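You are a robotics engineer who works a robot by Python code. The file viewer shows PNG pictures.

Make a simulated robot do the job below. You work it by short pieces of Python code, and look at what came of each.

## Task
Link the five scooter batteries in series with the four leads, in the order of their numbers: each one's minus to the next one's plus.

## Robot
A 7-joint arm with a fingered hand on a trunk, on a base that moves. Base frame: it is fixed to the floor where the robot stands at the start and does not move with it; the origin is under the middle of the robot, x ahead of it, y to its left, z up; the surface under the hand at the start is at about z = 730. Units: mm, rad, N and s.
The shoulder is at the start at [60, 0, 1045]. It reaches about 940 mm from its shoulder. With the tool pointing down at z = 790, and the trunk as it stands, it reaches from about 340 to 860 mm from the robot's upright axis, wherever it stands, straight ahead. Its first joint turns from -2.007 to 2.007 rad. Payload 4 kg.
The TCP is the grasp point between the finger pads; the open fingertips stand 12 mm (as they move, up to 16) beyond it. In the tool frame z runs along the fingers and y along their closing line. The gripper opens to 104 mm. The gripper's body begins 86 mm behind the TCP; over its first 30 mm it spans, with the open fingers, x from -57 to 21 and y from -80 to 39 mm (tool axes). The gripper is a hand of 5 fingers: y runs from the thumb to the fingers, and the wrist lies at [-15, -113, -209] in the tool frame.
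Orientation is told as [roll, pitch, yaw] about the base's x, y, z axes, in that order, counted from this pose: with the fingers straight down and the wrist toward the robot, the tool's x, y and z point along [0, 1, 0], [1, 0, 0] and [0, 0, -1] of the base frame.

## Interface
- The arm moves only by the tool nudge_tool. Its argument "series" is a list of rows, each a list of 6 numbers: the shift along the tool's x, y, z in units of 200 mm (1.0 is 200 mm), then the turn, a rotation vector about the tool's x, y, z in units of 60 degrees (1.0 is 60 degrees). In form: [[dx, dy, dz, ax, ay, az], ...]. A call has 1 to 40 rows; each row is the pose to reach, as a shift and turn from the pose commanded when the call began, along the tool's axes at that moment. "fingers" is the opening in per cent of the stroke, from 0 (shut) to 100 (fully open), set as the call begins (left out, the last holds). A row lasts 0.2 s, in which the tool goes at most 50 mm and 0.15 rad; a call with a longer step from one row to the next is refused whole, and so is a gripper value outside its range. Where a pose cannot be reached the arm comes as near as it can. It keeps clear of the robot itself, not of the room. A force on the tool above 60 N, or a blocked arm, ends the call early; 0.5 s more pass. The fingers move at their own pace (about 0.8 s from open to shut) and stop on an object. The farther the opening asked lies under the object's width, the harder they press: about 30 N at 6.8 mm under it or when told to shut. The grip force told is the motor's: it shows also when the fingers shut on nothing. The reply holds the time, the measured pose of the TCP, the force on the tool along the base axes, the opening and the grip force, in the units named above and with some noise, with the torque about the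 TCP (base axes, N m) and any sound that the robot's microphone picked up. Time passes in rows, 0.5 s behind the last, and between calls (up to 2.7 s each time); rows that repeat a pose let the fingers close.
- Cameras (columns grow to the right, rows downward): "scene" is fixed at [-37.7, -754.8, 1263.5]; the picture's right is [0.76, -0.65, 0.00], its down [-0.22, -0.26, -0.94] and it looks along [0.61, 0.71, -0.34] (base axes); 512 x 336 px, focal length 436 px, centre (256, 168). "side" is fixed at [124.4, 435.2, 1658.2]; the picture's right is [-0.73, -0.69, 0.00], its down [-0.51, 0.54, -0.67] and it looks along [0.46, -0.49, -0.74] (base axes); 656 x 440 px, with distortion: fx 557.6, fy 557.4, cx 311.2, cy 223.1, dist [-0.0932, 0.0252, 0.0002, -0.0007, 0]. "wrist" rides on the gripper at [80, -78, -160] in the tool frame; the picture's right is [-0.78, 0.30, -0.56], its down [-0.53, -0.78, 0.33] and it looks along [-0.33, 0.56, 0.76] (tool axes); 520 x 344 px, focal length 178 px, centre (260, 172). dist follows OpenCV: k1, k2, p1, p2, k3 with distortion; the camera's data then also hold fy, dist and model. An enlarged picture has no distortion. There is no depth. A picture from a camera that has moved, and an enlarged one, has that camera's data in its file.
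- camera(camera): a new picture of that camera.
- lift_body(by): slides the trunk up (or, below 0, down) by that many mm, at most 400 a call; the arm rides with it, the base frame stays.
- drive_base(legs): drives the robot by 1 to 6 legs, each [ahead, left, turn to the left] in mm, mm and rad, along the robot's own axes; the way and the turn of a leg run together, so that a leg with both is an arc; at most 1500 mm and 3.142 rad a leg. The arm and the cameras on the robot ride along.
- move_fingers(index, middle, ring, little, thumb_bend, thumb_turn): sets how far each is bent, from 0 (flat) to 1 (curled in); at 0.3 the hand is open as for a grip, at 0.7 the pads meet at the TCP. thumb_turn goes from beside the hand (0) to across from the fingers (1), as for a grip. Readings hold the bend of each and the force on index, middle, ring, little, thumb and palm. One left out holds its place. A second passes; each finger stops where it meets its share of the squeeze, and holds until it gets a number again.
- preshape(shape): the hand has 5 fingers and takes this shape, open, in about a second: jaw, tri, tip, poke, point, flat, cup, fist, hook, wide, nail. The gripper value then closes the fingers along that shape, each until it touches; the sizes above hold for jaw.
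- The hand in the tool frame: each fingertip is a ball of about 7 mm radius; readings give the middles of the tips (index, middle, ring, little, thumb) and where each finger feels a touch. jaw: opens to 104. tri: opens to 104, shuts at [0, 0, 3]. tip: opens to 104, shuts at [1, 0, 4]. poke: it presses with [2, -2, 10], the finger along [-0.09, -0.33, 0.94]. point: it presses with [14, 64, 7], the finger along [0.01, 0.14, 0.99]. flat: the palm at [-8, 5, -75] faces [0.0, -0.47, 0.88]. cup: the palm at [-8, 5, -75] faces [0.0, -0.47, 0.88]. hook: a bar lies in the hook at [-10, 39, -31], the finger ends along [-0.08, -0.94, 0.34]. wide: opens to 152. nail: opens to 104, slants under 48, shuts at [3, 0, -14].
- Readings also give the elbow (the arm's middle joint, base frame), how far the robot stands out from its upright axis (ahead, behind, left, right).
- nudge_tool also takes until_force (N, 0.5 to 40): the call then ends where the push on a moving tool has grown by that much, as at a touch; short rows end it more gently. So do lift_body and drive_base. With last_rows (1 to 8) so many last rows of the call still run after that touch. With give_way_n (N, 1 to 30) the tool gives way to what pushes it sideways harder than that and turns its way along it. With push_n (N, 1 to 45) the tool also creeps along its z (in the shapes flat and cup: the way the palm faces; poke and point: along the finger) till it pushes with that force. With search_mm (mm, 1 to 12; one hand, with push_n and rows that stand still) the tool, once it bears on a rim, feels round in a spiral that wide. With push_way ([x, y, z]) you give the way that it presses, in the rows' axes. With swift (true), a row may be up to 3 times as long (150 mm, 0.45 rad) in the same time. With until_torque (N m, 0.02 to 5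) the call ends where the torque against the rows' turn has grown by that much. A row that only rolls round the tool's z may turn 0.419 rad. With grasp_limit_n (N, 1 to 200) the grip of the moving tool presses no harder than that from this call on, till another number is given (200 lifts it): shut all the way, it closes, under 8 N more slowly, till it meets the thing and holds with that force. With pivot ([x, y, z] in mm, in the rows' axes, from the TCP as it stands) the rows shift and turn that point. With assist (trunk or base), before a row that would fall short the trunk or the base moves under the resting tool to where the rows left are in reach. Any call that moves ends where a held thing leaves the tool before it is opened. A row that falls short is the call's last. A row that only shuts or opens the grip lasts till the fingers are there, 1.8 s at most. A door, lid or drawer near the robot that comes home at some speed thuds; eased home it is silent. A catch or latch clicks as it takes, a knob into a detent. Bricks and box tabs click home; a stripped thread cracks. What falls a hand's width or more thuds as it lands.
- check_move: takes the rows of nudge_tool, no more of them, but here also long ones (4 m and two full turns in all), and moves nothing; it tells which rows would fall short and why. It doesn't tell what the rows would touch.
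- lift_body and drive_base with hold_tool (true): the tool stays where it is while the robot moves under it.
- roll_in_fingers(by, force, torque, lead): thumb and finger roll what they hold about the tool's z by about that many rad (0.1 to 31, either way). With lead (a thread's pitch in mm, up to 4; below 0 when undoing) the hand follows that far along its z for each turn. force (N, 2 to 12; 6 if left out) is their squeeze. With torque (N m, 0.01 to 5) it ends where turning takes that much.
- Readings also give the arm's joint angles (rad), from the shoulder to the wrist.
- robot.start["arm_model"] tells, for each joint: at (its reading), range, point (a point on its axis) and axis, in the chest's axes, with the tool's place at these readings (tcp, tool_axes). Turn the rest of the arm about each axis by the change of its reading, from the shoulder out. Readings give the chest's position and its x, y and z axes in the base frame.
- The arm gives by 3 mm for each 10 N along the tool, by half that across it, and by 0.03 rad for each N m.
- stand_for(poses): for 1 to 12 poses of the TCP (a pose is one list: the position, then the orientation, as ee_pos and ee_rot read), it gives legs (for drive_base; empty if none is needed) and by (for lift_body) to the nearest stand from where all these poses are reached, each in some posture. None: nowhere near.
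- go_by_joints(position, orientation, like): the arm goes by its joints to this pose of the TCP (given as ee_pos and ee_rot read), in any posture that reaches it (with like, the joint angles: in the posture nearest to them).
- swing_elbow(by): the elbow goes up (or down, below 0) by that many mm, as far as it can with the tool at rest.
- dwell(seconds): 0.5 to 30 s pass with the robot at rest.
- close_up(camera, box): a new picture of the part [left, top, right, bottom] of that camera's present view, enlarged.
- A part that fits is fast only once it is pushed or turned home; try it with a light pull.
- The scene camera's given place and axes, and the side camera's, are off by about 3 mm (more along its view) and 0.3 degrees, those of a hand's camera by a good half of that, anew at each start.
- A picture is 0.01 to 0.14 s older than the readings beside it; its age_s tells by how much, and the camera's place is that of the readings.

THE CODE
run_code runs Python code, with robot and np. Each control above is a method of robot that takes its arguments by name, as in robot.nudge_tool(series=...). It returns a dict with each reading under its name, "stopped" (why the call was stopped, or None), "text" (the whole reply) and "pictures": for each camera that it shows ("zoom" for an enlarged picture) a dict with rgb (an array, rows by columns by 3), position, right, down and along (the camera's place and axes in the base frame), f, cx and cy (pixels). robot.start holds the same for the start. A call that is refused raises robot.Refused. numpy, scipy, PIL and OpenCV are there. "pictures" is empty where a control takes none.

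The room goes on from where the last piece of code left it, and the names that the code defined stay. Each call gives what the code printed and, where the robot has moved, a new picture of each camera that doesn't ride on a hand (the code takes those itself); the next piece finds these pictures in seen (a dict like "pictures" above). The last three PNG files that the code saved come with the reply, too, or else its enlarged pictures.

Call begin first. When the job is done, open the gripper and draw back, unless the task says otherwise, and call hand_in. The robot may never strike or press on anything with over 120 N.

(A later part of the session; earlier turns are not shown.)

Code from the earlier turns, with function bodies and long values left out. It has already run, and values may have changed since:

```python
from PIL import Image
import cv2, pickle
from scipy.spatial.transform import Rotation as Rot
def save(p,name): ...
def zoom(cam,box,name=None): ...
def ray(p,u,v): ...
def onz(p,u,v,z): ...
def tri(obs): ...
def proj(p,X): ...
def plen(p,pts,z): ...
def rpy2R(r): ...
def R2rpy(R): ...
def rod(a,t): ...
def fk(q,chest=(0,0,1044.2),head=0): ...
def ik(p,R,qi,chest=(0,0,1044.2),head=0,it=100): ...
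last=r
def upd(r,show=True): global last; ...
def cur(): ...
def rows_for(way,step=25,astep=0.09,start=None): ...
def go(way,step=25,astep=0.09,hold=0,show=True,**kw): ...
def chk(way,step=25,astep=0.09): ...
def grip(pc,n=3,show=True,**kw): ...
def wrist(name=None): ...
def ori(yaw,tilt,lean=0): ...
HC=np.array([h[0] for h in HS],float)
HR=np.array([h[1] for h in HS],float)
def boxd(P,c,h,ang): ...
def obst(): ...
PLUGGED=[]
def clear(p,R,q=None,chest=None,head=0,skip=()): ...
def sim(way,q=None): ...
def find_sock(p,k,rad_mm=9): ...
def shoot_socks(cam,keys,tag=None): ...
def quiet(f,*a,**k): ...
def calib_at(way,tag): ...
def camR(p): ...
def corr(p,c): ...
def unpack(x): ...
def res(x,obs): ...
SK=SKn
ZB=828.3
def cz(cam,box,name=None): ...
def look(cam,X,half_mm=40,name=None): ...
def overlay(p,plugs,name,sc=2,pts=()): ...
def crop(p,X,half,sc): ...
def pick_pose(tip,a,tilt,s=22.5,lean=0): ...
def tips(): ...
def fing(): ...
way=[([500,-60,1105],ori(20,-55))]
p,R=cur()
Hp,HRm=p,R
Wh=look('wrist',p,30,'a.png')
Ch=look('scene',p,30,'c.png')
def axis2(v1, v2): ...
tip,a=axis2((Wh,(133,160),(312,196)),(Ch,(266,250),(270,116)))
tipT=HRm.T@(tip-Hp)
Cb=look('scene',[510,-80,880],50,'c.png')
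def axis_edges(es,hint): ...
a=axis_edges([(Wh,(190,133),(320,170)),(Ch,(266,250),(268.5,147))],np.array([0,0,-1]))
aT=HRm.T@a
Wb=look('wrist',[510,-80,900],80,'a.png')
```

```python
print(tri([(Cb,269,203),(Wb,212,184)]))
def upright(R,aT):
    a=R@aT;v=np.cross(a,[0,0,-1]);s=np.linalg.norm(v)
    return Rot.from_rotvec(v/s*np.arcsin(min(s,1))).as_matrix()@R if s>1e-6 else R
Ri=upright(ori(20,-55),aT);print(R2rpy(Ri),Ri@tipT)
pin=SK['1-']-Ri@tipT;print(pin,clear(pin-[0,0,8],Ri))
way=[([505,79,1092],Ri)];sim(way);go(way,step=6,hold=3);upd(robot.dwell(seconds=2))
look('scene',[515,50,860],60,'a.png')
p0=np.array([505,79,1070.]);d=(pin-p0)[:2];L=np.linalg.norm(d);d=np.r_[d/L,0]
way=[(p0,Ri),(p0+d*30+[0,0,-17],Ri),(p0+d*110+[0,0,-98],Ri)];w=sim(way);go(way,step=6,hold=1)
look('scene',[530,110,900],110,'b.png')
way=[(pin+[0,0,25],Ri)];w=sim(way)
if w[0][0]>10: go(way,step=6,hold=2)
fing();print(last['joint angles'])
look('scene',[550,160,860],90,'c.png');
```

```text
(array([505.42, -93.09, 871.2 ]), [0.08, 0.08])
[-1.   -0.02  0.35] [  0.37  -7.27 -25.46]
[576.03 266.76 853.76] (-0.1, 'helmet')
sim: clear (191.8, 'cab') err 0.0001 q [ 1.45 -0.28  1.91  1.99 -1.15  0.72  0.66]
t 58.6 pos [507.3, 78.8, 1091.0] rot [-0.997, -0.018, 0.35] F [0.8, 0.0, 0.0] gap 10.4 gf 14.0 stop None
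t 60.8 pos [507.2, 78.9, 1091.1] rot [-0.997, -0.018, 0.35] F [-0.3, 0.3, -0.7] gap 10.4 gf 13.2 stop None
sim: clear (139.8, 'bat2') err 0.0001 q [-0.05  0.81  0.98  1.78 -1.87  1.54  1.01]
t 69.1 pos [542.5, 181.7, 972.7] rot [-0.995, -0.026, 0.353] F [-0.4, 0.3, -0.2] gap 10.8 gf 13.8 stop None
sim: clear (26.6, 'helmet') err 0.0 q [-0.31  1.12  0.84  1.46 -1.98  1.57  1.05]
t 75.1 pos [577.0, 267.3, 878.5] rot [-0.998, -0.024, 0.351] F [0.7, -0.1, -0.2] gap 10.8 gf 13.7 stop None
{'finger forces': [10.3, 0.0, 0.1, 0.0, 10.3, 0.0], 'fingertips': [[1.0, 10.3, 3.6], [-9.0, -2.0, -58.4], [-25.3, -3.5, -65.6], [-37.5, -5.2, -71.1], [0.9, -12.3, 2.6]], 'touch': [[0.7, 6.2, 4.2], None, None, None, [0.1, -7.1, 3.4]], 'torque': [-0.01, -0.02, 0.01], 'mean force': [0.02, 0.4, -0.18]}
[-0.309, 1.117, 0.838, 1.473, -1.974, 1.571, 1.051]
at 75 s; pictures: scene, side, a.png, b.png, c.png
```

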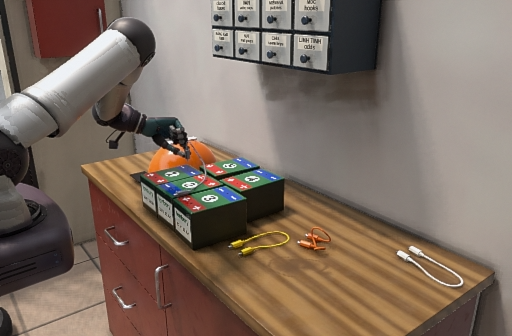

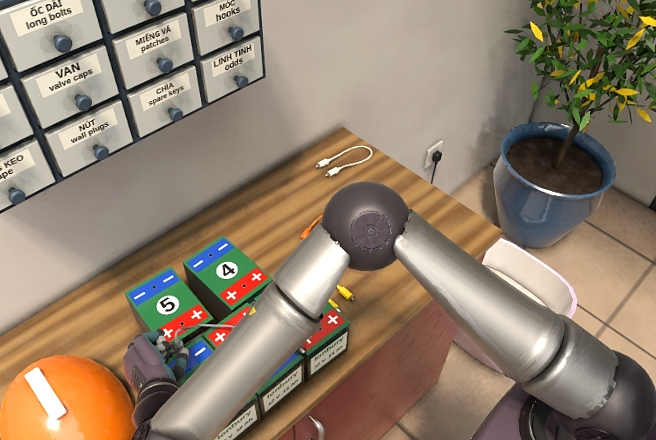

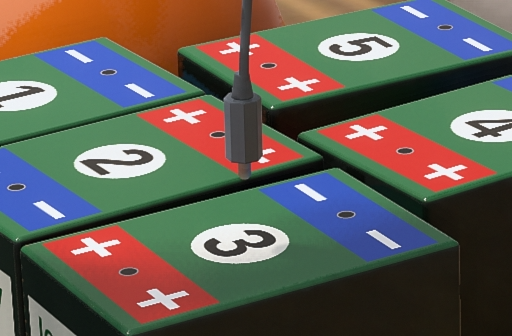

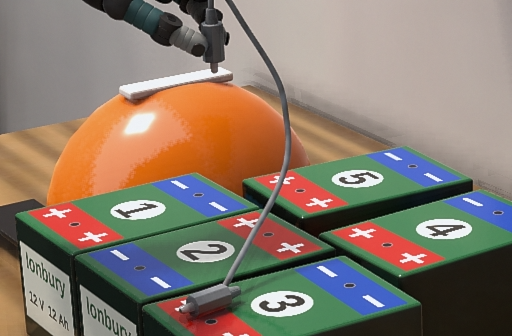

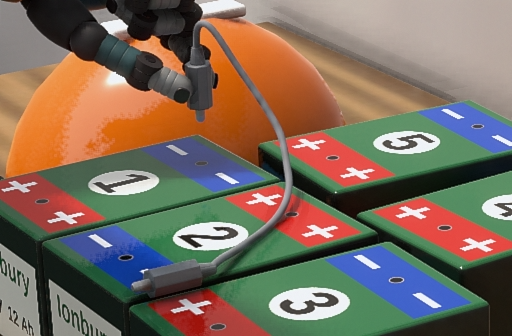

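```python
_ob=obst
def obst():
    O=_ob();O.pop('helmet');return O
def clear(p,R,q=None,chest=None,head=0,skip=()):
    P=p+HC@R.T;rr=HR
    if q is not None:
        _,_,ps,_=fk(q,chest,head)
        P=np.vstack([P,[ps[3]+(ps[5]-ps[3])*t for t in np.linspace(0,0.9,8)]]);rr=np.r_[HR,np.linspace(65,45,8)]
    out={k:float((boxd(P,*o)-rr).min()) for k,o in obst().items()}
    out['helmet']=float((np.linalg.norm(P-[677,450,735],axis=1)-130-rr).min())
    for k in PLUGGED:
        if k in skip: continue
        out['plug'+k]=float((boxd(P,(SK[k][0],SK[k][1],ZB+25),(8,8,25),0)-rr).min())
    k=min(out,key=out.get);return round(out[k],1),k
print(clear(pin-[0,0,8],Ri,np.array(last['joint angles']),last['chest position']))
go([(pin+[0,0,7],Ri)],step=5,hold=3)
def views(k,half=22,cams=('wrist','scene','side')):
    p,R=cur();tip=p+R@tipT;V={}
    for c,n in zip(cams,'abc'):
        V[c]=look(c,SK[k]+[0,0,12],half)
        im=overlay(V[c],[],None,2,[])
        for X,col in ((tip,(255,0,255)),(SK[k],(0,255,0))):
            u,v=(proj(V[c],X)+.5)*2-.5;cv2.circle(im,(int(round(u)),int(round(v))),2,col,-1)
        Image.fromarray(im).save(n+'.png')
        print(c,'tip',proj(V[c],tip)*2,'sock',proj(V[c],SK[k])*2,find_sock(V[c],k) and find_sock(V[c],k)[0]*2)
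    print('tip-sock',tip-SK[k],'axis',R@aT)
    return V
V=views('1-')
```

```text
(13.6, 'bat1')
t 76.5 pos [575.1, 266.2, 860.3] rot [-0.997, -0.022, 0.342] F [0.2, -1.1, -0.1] gap 10.8 gf 13.7 stop None
wrist tip [457.9  337.31] sock [397.67 307.24] None
scene tip [512.23 359.06] sock [515.99 383.29] [515.83 383.7 ]
side tip [677.52 462.3 ] sock [677.67 483.24] None
tip-sock [-1.   -0.59  6.54] axis [-0. -0. -1.]
at 77 s; pictures: scene, side, a.png, b.png, c.png
```

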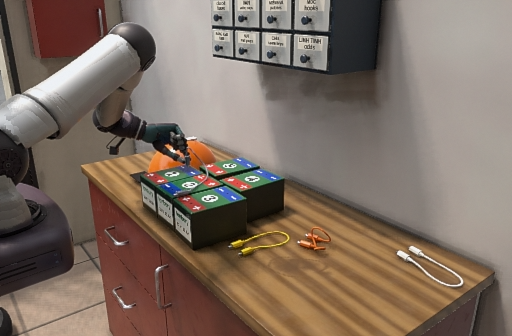

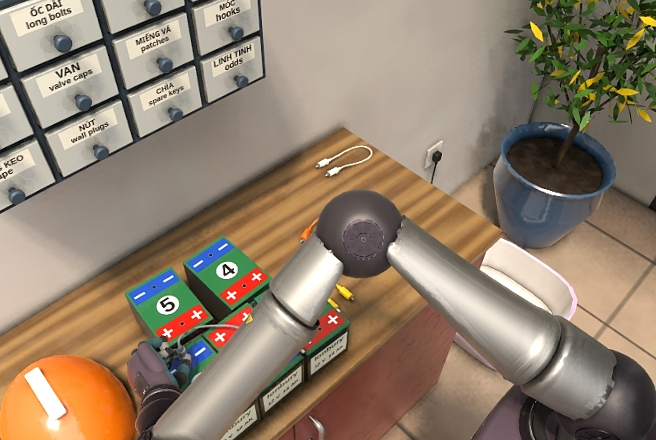

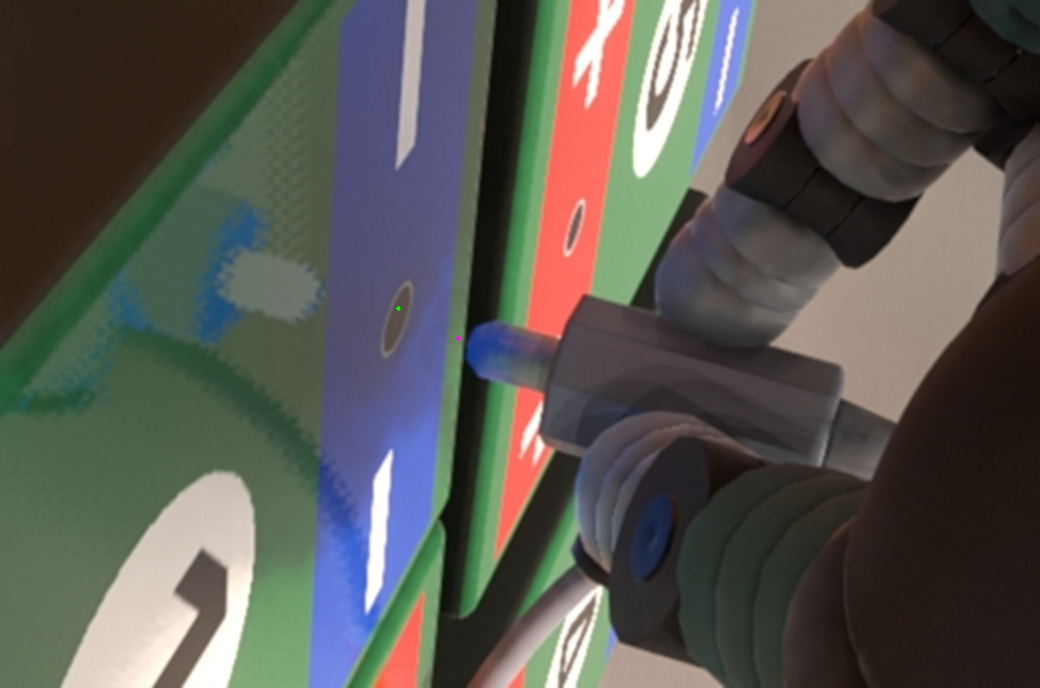

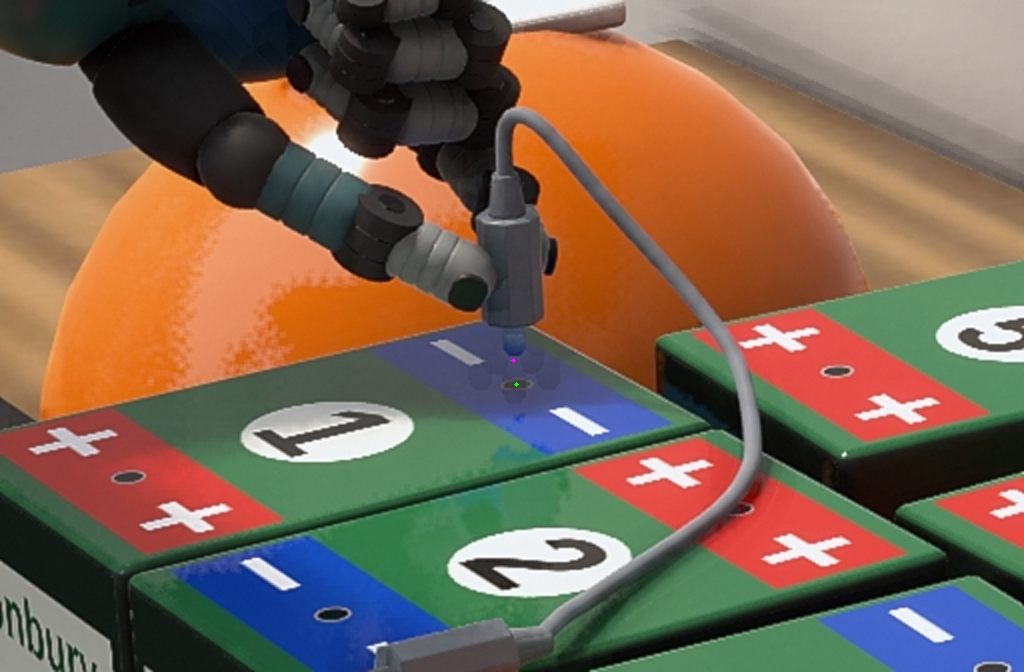

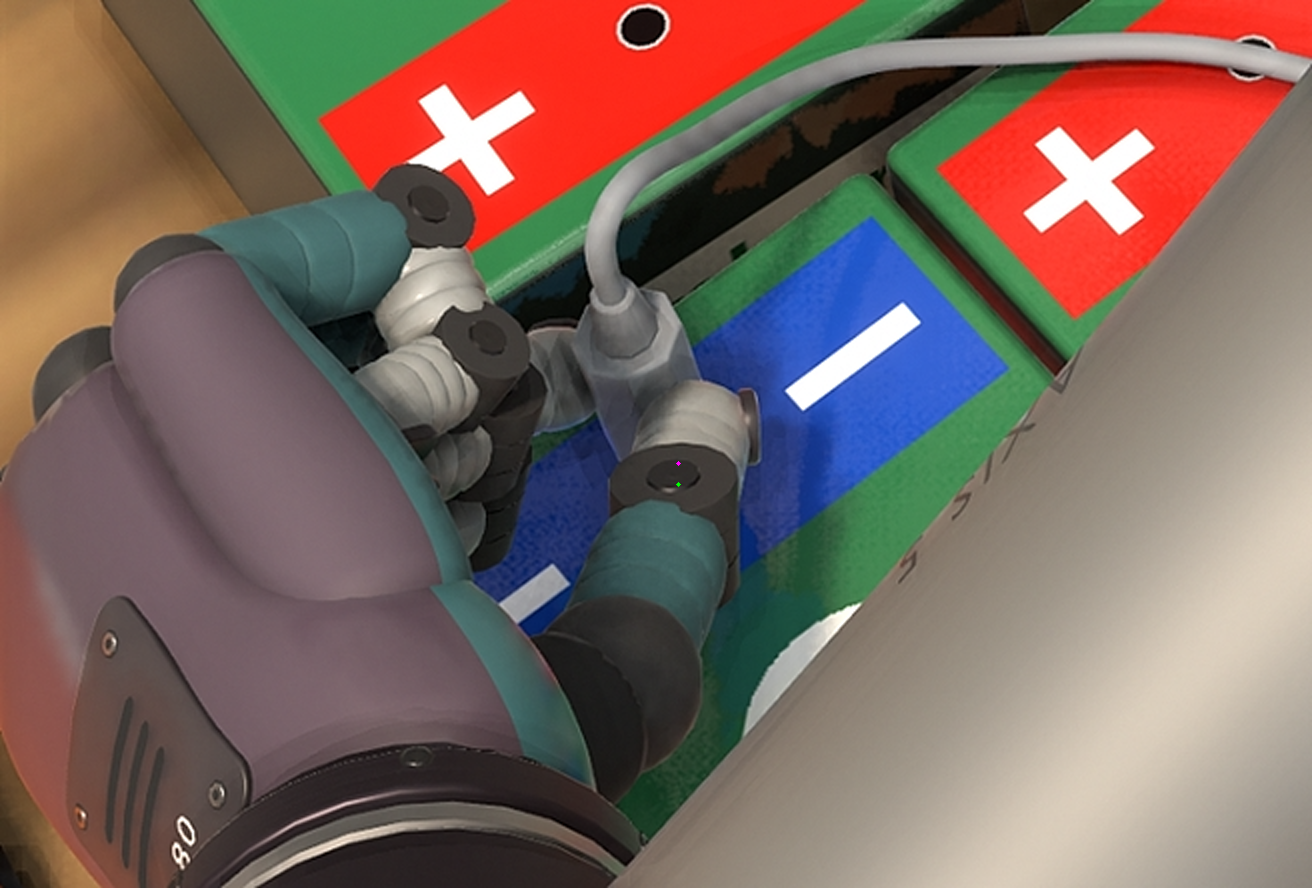

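```python
def h(uv): return ((uv[0]+.5)/2-.5,(uv[1]+.5)/2-.5)
def rel(V,pk):
    T,e1=tri([(V[c],*h(v[0])) for c,v in pk.items()]);S,e2=tri([(V[c],*h(v[1])) for c,v in pk.items()])
    print('tip',T,e1,'sock',S,e2,'d',T-S);return T-S
d=rel(V,{'wrist':((468,346),(397,319)),'scene':((514,354),(516,383.7))})
p,R=cur()
tgt=p-[d[0],d[1],0]
go([(tgt+[0,0,-(d[2]-2.5)],R)],step=2,hold=3)
V=views('1-',cams=('wrist','scene'))
```

```text
tip [575.41 258.35 836.13] [0.28, 0.28] sock [575.76 258.72 828.59] [0.11, 0.11] d [-0.35 -0.37  7.54]
t 77.8 pos [575.5, 267.5, 856.4] rot [-0.997, -0.022, 0.342] F [0.3, 0.3, 0.2] gap 10.8 gf 14.1 stop None
wrist tip [420.91 314.46] sock [396.63 307.87] None
scene tip [511.62 372.65] sock [515.99 383.29] [517.25 383.33]
tip-sock [-0.6   0.71  2.64] axis [-0. -0. -1.]
at 78 s; pictures: scene, side, a.png, b.png
```

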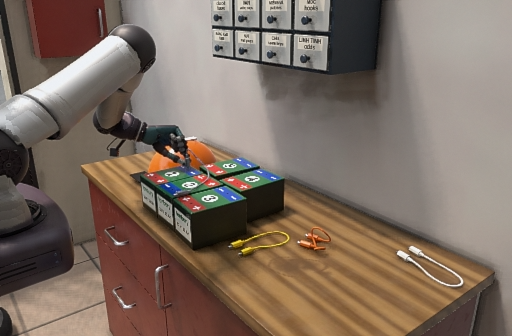

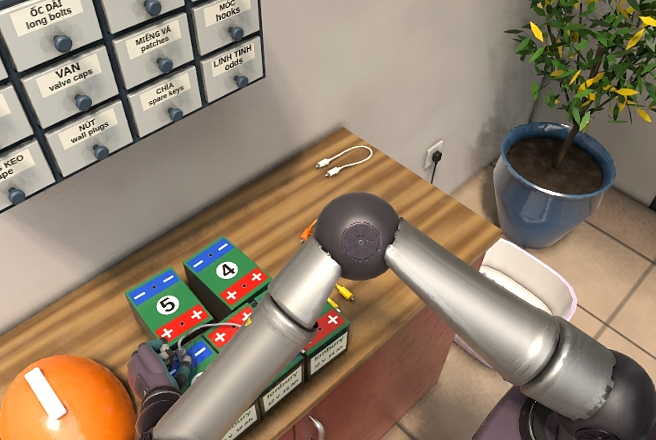

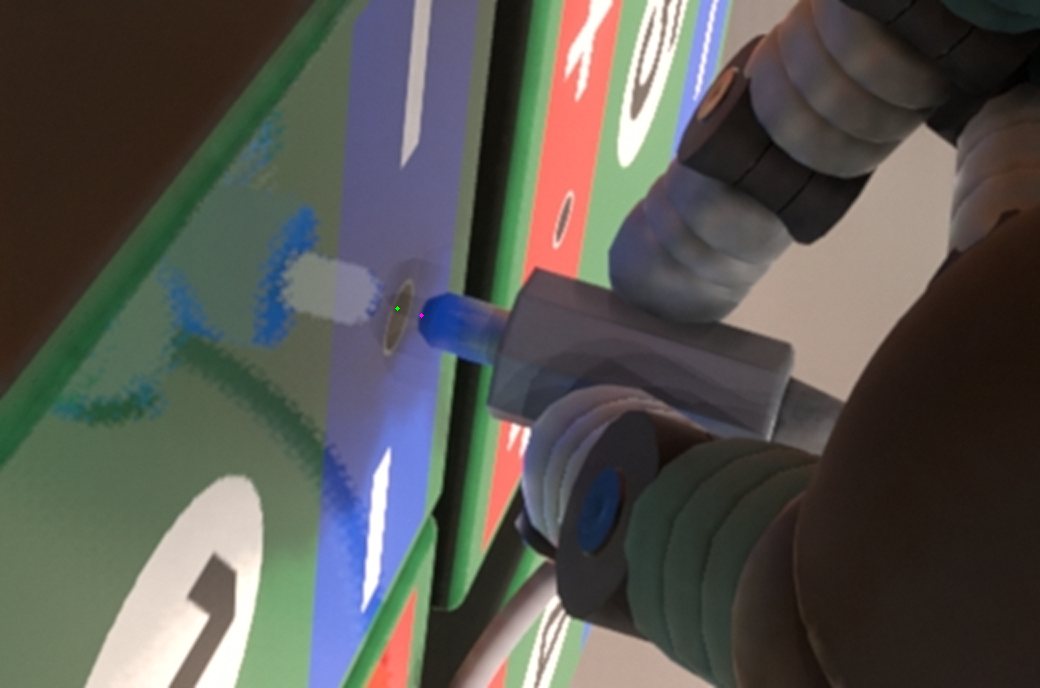

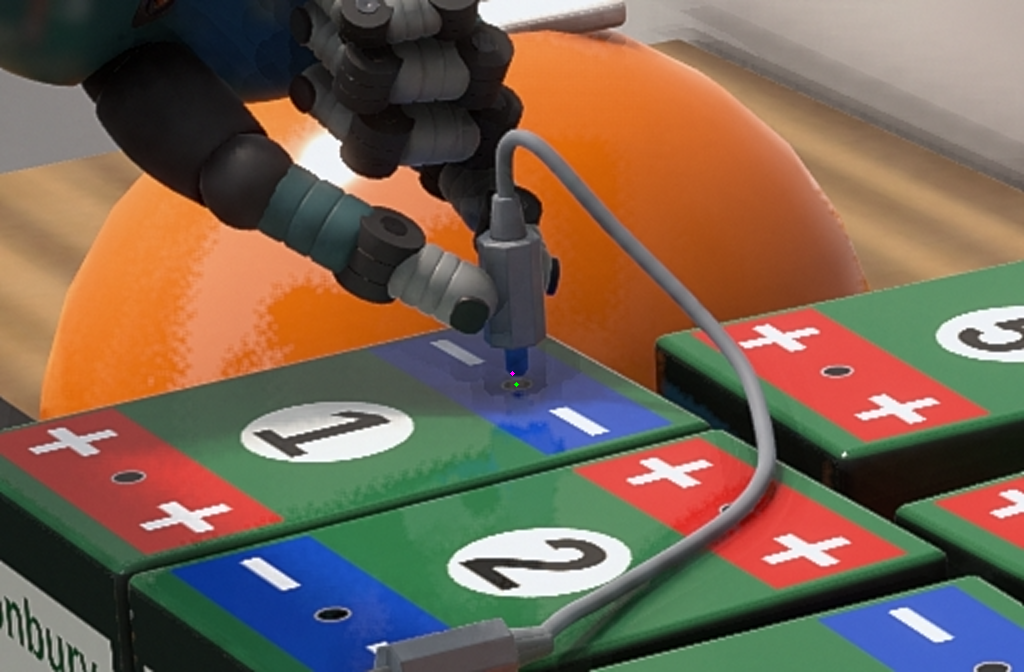

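```python
def shift(dv,step=1.,hold=0,**kw):
    p,R=cur();r=go([(p+np.array(dv,float),R)],step=step,hold=hold,**kw)
    extra=[l for l in r['text'].split('\n') if any(w in l.lower() for w in ('sound','click','thud','heard','crack'))]
    if extra: print(extra)
    return r
r=shift([0,0,-13],until_force=6);print(r['text'])
V=views('1-',cams=('wrist','scene'))
```

```text
t 81.2 pos [575.1, 267.9, 844.3] rot [-0.997, -0.022, 0.342] F [-0.4, 0.8, 1.1] gap 1.9 gf 15.1 stop stopped in row 13: the held thing left the tool; the commanded pose is now the measured one
clock: 81.2
ee_pos: [575.1, 267.9, 844.3]
ee_rot: [-0.997, -0.022, 0.342]
contact_force: [-0.4, 0.8, 1.1]
torque: [0.0, 0.02, 0.03]
finger_gap: 1.9
finger_force: 15.1
shape: tip
bend: [0.71, 0.96, 0.98, 0.99, 0.73, 1.0]
finger forces: [0.0, 0.0, 0.1, 0.0, 0.1, 0.1]
fingertips: [[2.9, 3.8, 2.5], [-8.7, -2.9, -52.0], [-25.0, -6.8, -60.5], [-36.0, -8.8, -66.4], [-4.0, -2.0, 1.0]]
joint angles: [-0.328, 1.19, 0.81, 1.45, -2.007, 1.571, 1.1]
elbow: [369.3, 105.6, 1176.1]
joints allow a turn about the tool's z of: [1.571, -2.269]
trunk travel left (down, up): [-626.0, 364.0]
robot x, y, heading: [-0.9, 3.2, -0.001]
stands out: [607.0, 276.0, 450.0, 276.0]
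chest position: [2.0, 1.3, 1045.9]
chest axes: [[1.0, 0.0, -0.0017], [0.0, 1.0, -0.0017], [0.0017, 0.0017, 1.0]]
stopped in row 13: the held thing left the tool; the commanded pose is now the measured one
wrist tip [299.41 283.22] sock [397.76 311.96] None
scene tip [512.05 420.13] sock [515.99 383.29] [541.72 380.14]
tip-sock [-1.    1.11 -9.46] axis [-0. -0. -1.]
at 81 s; pictures: scene, side, a.png, b.png
```

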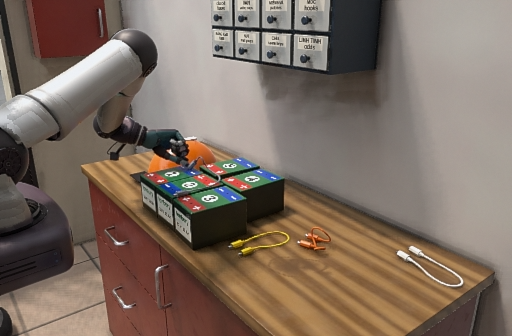

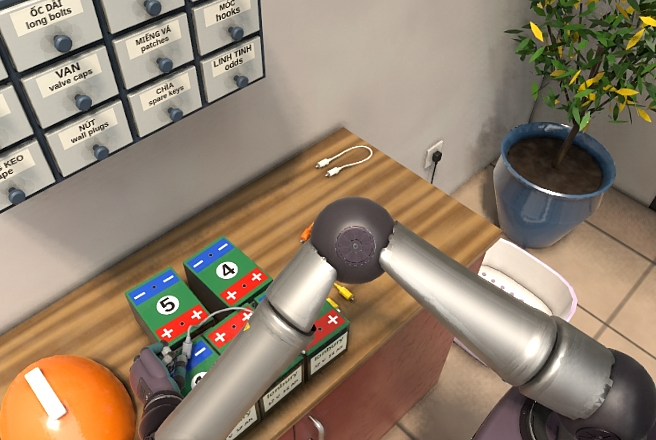

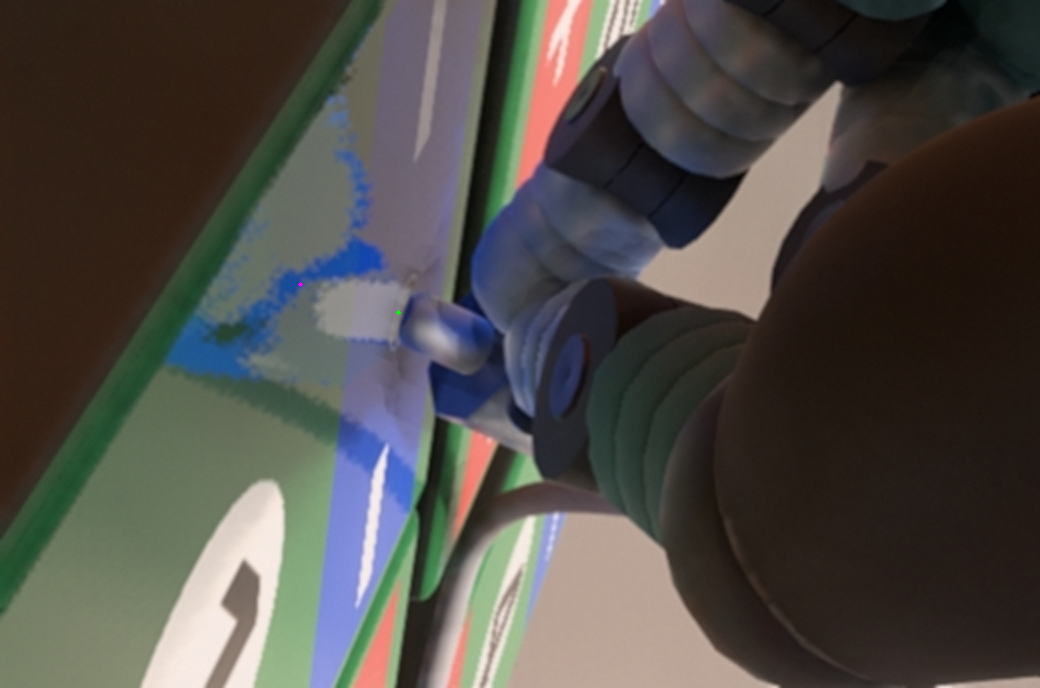

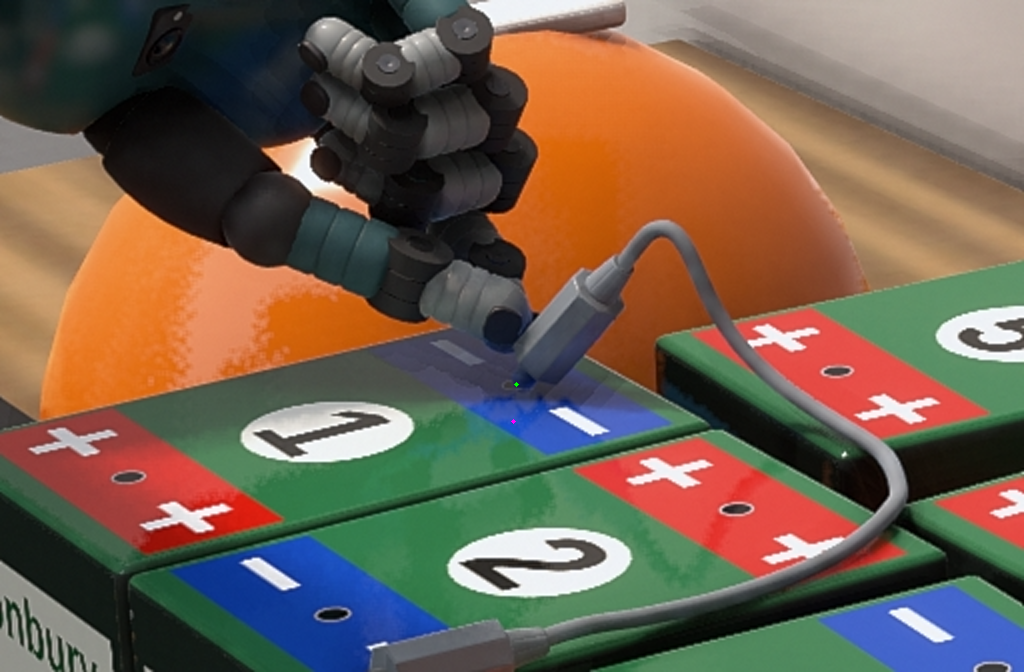

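```python
upd(robot.dwell(seconds=1.5))
look('scene',SK['1-']+[0,-30,12],45,'a.png');look('side',SK['1-']+[0,-30,12],45,'b.png');look('wrist',SK['1-']+[0,-10,12],25,'c.png');
```

```text
t 82.7 pos [575.1, 267.9, 844.4] rot [-0.997, -0.022, 0.342] F [0.4, -0.3, -0.1] gap 0.3 gf 29.5 stop None
at 83 s; pictures: scene, side, a.png, b.png, c.png
```

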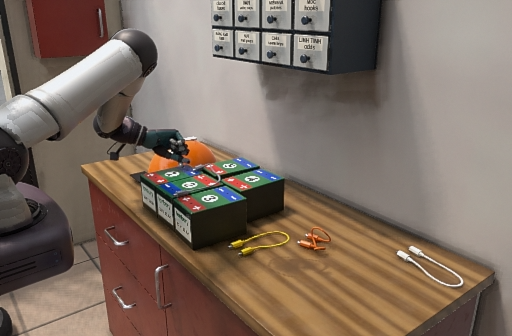

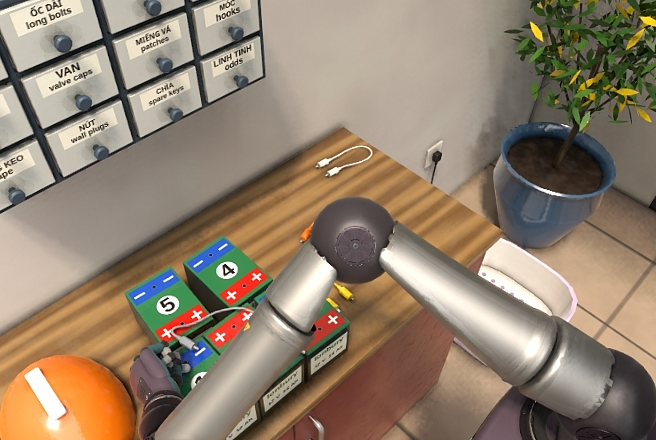

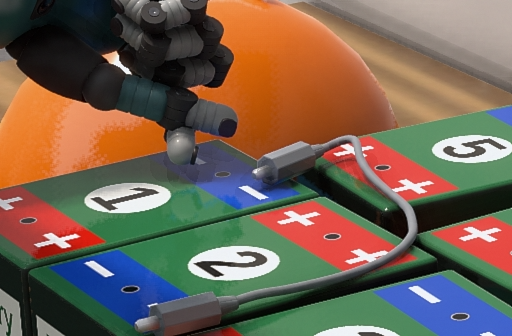

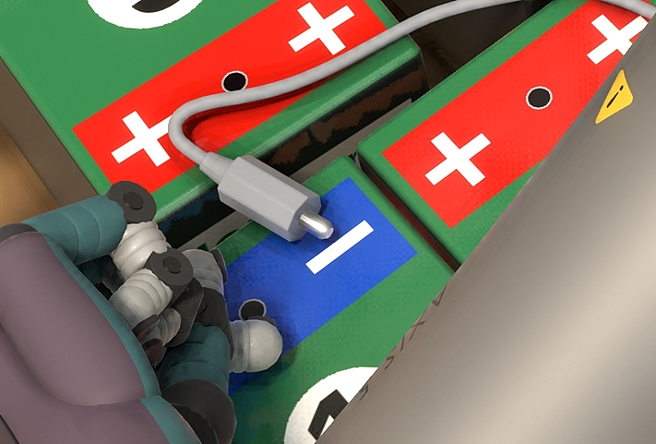

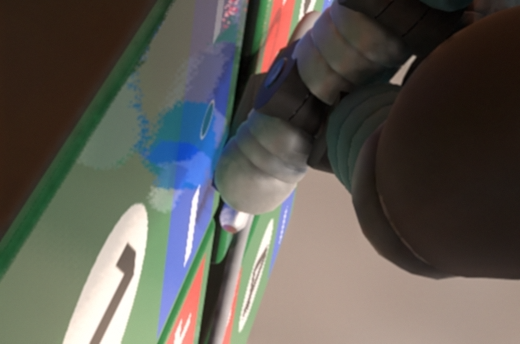

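```python
shift([0,0,30],step=10)
grip(20,n=2)
way=[([540,150,980],ori(30,-30)),([500,-50,980],ori(0,0))];sim(way);go(way,hold=1)
upd(robot.swing_elbow(by=200));print(last['joint angles'])
def handshot(tag):
    p,R=cur();print(tag,last['finger_gap'],last['bend'],last['fingertips'])
    return [look('scene',p+R@[0,0,-20],30),look('wrist',p+R@[0,0,-15],30)]
ims=[]
for sh in ('tip','nail','tri'):
    upd(robot.preshape(shape=sh),False);grip(13.5,n=4,show=False)
    a,b=handshot(sh);Image.fromarray(np.hstack([a['rgb'],b['rgb'][:336]])).save(sh+'.png')
```

```text
t 83.8 pos [575.0, 266.2, 873.7] rot [-0.997, -0.022, 0.342] F [-0.6, -0.1, 0.1] gap 0.3 gf 30.1 stop None
t 85.0 pos [575.0, 266.4, 874.0] rot [-0.997, -0.022, 0.342] F [0.5, 0.5, 0.2] gap 19.1 gf 0.1 stop None
sim: clear (60.4, 'bat1') err 0.0001 q [ 1.4   0.76  1.61  2.06 -1.29  0.74  0.82]
t 89.5 pos [500.9, -49.8, 980.0] rot [-0.005, 0.002, -0.005] F [0.0, 0.1, -0.4] gap 19.2 gf 0.0 stop None
t 91.2 pos [501.0, -47.8, 978.7] rot [0.002, 0.0, -0.001] F [-0.2, -1.0, -0.2] gap 19.2 gf 0.1 stop None
[1.18, 0.271, 1.107, 2.058, -0.433, 0.339, 0.199]
tip 13.1 [0.65, 0.93, 0.95, 0.96, 0.65, 1.0] [[-0.6, 13.1, 4.0], [-9.2, -3.4, -47.3], [-25.0, -6.8, -55.3], [-35.8, -9.2, -61.9], [-0.6, -14.4, 3.4]]
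nail 13.2 [0.73, 0.93, 0.95, 0.96, 0.5, 1.0] [[2.9, 14.0, -14.4], [-9.5, -3.6, -47.4], [-25.0, -6.8, -55.3], [-35.3, -8.4, -61.6], [2.1, -15.2, -15.2]]
tri 14.0 [0.64, 0.65, 0.95, 0.96, 0.65, 1.0] [[8.4, 14.2, 4.8], [-9.0, 14.6, 3.1], [-25.0, -6.8, -55.3], [-35.3, -8.4, -61.6], [-0.4, -14.9, 3.0]]
at 102 s; pictures: scene, side, tip.png, nail.png, tri.png
```

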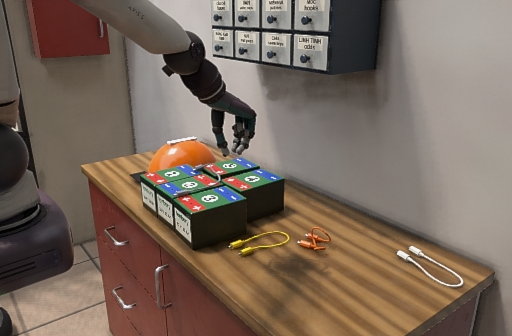

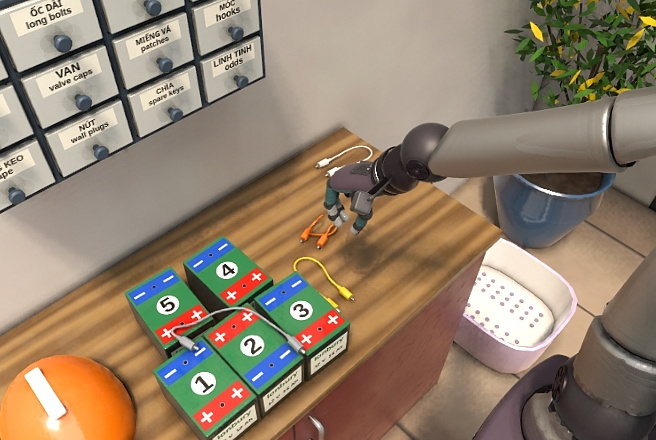

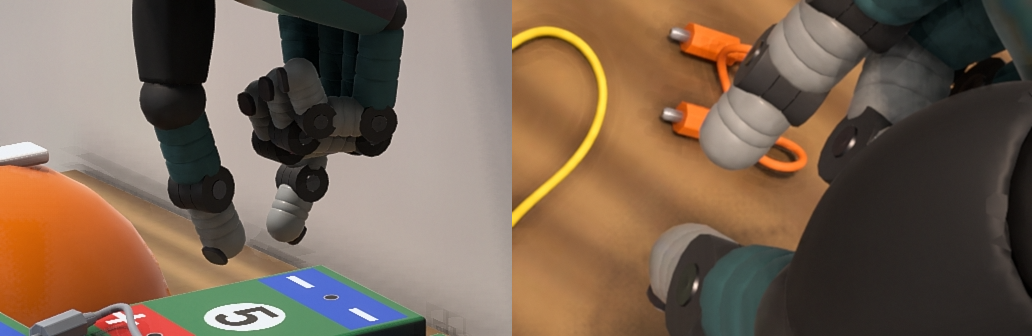

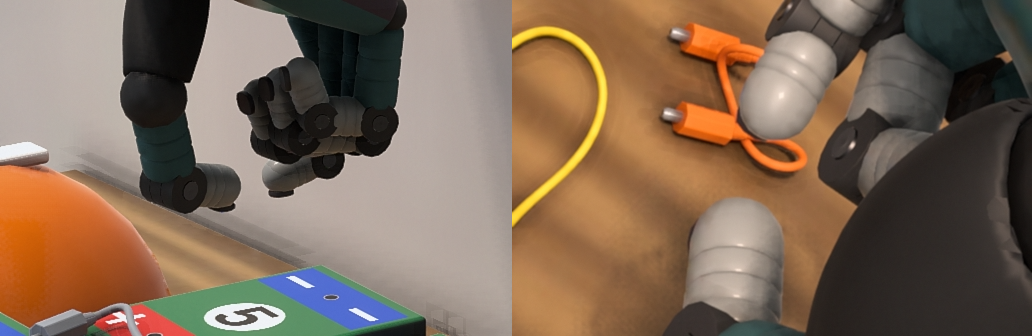

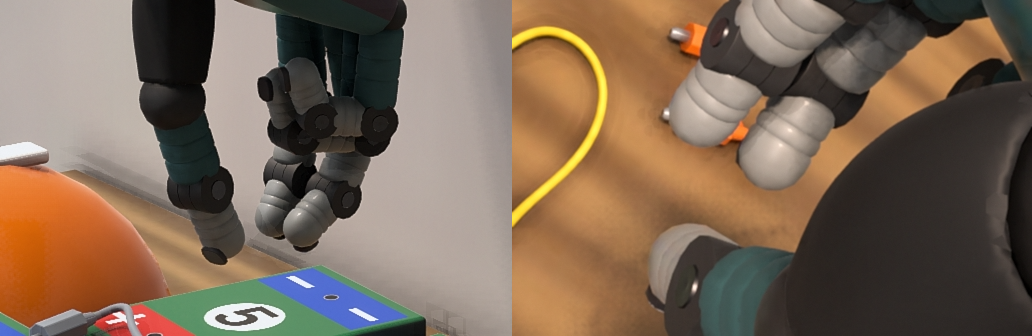

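```python
upd(robot.preshape(shape='tip'),False);grip(26,n=2,show=False)
way=[([600,80,930],ori(0,0))];sim(way);go(way,hold=2);print(last['joint angles'])
Wa=look('wrist',[590,150,830],130,'a.png');Sa=look('side',[590,150,830],130,'b.png');Ca=look('scene',[590,150,830],70,'c.png')
```

```text
sim: clear (106.7, 'bat4') err 0.0001 q [ 0.23  0.52  0.49  1.78 -0.95  0.38  0.93]
t 107.6 pos [597.7, 78.7, 931.1] rot [0.002, 0.0, 0.001] F [0.0, -1.2, 0.0] gap 24.9 gf 0.2 stop None
[0.232, 0.503, 0.483, 1.787, -0.923, 0.377, 0.909]
at 108 s; pictures: scene, side, a.png, b.png, c.png
```

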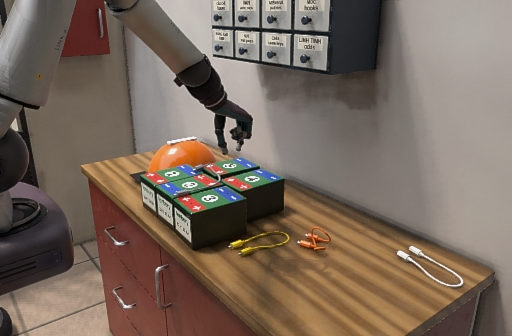

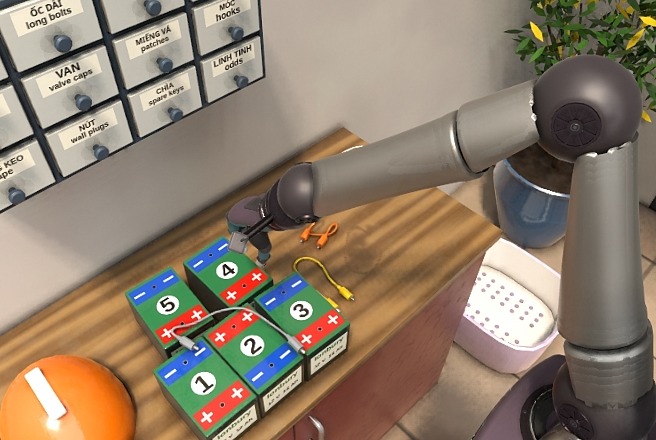

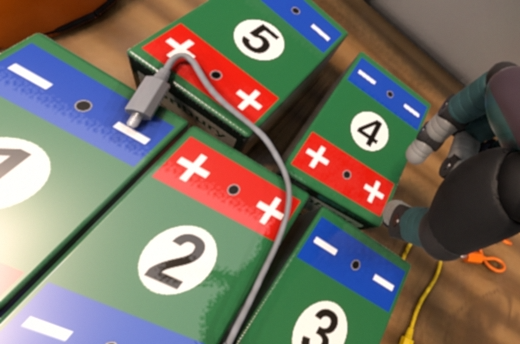

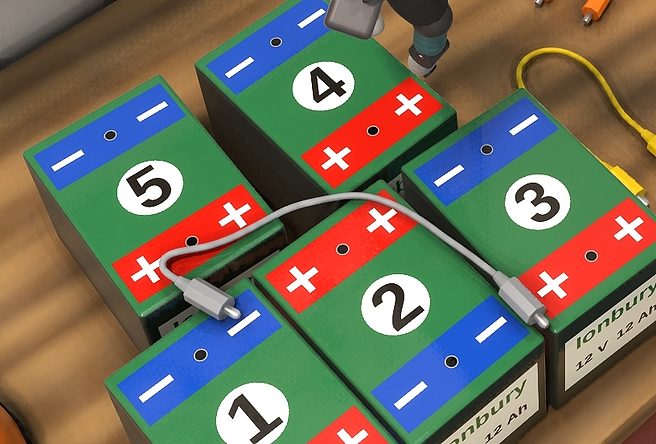

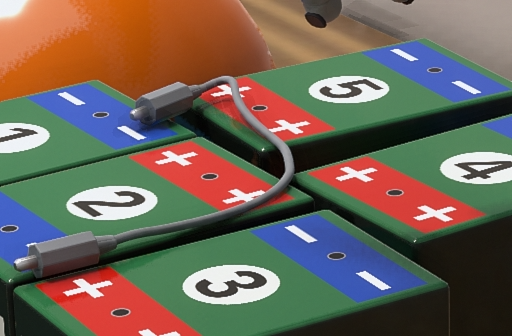

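```python
def topview(p,z,xr=(420,780),yr=(-20,330),s=3,name=None,grid=20):
    xs=np.arange(xr[1],xr[0],-1/s);ys=np.arange(yr[1],yr[0],-1/s)
    X,Y=np.meshgrid(xs,ys,indexing='ij');D=np.stack([X,Y,np.full_like(X,z)],-1)-p['position']
    w=D@p['along'];u=p['cx']+p['f']*(D@p['right'])/w;v=p['cy']+p['f']*(D@p['down'])/w
    u[w<1]=-1
    im=cv2.remap(p['rgb'],u.astype(np.float32),v.astype(np.float32),cv2.INTER_CUBIC)
    ov=im.copy()
    for x in range(int(np.ceil(xr[0]/grid))*grid,xr[1],grid):
        r_=int((xr[1]-x)*s);cv2.line(ov,(0,r_),(im.shape[1],r_),(255,255,255),1)
    for y in range(int(np.ceil(yr[0]/grid))*grid,yr[1],grid):
        c_=int((yr[1]-y)*s);cv2.line(ov,(c_,0),(c_,im.shape[0]),(255,255,255),1)
    im=cv2.addWeighted(im,0.75,ov,0.25,0)
    for x in range(int(np.ceil(xr[0]/grid))*grid,xr[1],grid): cv2.putText(im,str(x),(2,int((xr[1]-x)*s)+4),0,0.4,(255,255,0),1,cv2.LINE_AA)
    for y in range(int(np.ceil(yr[0]/grid))*grid,yr[1],grid): cv2.putText(im,str(y),(int((yr[1]-y)*s)-12,12),0,0.4,(255,255,0),1,cv2.LINE_AA)
    if name: Image.fromarray(im).save(name)
    return im
Sa2=look('side',[590,150,830],170)
topview(Sa2,ZB,name='a.png')
Sp=look('side',[600,240,835],30,'b.png');Wp=look('wrist',[600,240,835],30,'c.png');Cp=look('scene',[600,240,835],30)
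```

```text
at 108 s; pictures: a.png, b.png, c.png
```

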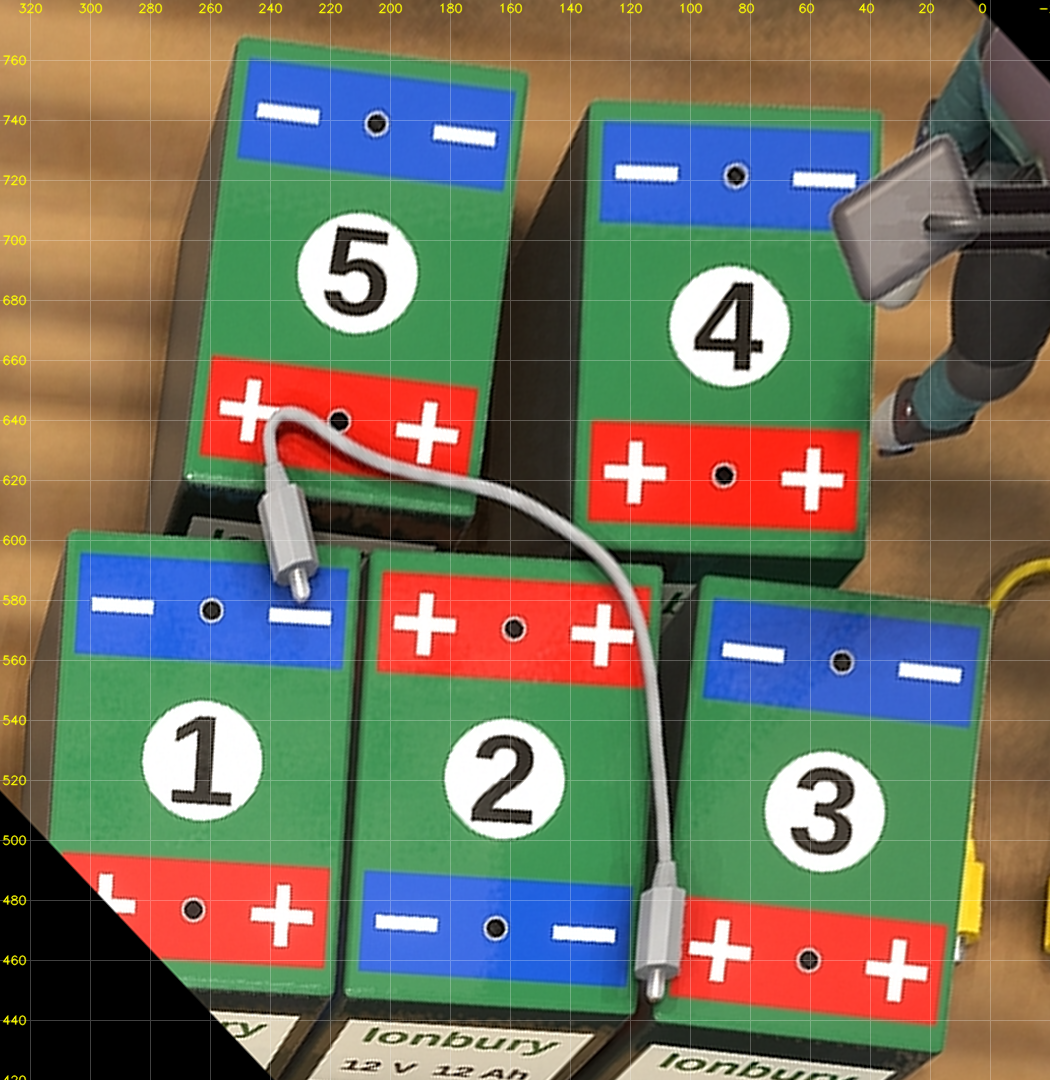

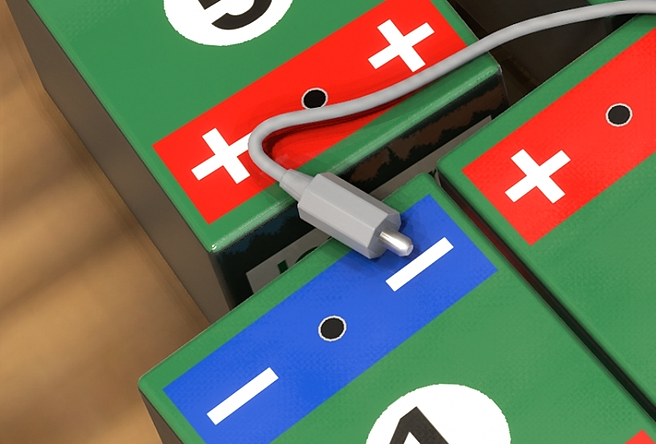

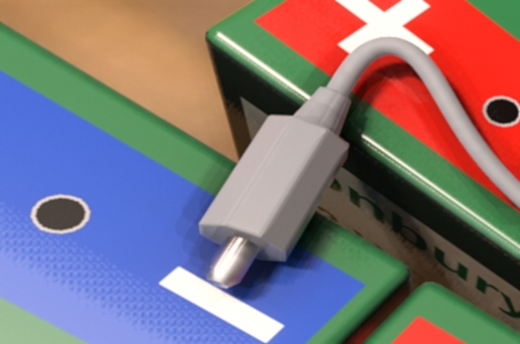

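```python
ZT=730.3
ta,e=tri([(Sp,410,248),(Wp,221,283)]);ba,e2=tri([(Sp,284,179),(Wp,337,92)]);print(ta,e,ba,e2,np.linalg.norm(ta-ba))
overlay(Sp,[(ta,ta-ba,None)],'a.png',1);overlay(Wp,[(ta,ta-ba,None)],'b.png',1);overlay(Cp,[(ta,ta-ba,None)],'c.png',1)
PIN=np.array([1,-0.7,3.1])
for tilt in (35,-50):
    pg,Rg,yaw=pick_pose(ta,ta-ba,tilt,s=26);print(tilt,pg,yaw,clear(pg,Rg))
    way=[([590,180,930],ori(yaw/2,tilt/3)),(pg+[0,0,50],Rg),(pg,Rg)];sim(way)
    print(robot.check_move(series=rows_for(way,40,0.14))['text'])
```

```text
[577.1  230.45 834.75] [0.47, 0.47] [622.04 240.98 833.31] [0.73, 0.73] 46.17558834136711
35 [604.78 237.65 836.72] 103.19127694186591 (12.6, 'bat1')
sim: clear (0.8, 'cab') err 0.3692 q [-0.32  1.7   1.    0.06 -0.29  1.98 -1.27]
would fall short: row 15, 16, 17 (row 15: the arm is stretched; short by 7.0 mm and 0.087 rad; no clear posture reaches the last pose from here; it does with the base 100.0 mm ahead and 0.0 to the left; it does with the tool turned by [0.384, -0.297, -0.209] rad about the base axes; with assist the robot looks for a place from which the rows are in reach)
fingertips at the last pose, as now bent (base frame): [[599.0, 256.0, 833.0], [640.0, 241.0, 869.0], [658.0, 242.0, 867.0], [671.0, 244.0, 866.0], [609.0, 215.0, 834.0]]
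-50 [604.26 236.09 837.51] -76.80872305813409 (6.6, 'bat5')
sim: clear (-46.9, 'bat5') err 0.8106 q [-0.36  1.89 -0.61  0.06 -0.03  1.98  1.3 ]
would fall short: row 11, 12, 13, 14, 15 (row 11: joint 6 at its end (1 is at the shoulder); short by 8.0 mm and 0.105 rad; no clear posture reaches the last pose from here; it does with the base 200.0 mm ahead and 0.0 to the left; with assist the robot looks for a place from which the rows are in reach)
fingertips at the last pose, as now bent (base frame): [[607.0, 215.0, 834.0], [634.0, 246.0, 874.0], [629.0, 248.0, 891.0], [627.0, 249.0, 904.0], [598.0, 256.0, 835.0]]
at 108 s; pictures: scene, side, a.png, b.png, c.png
```

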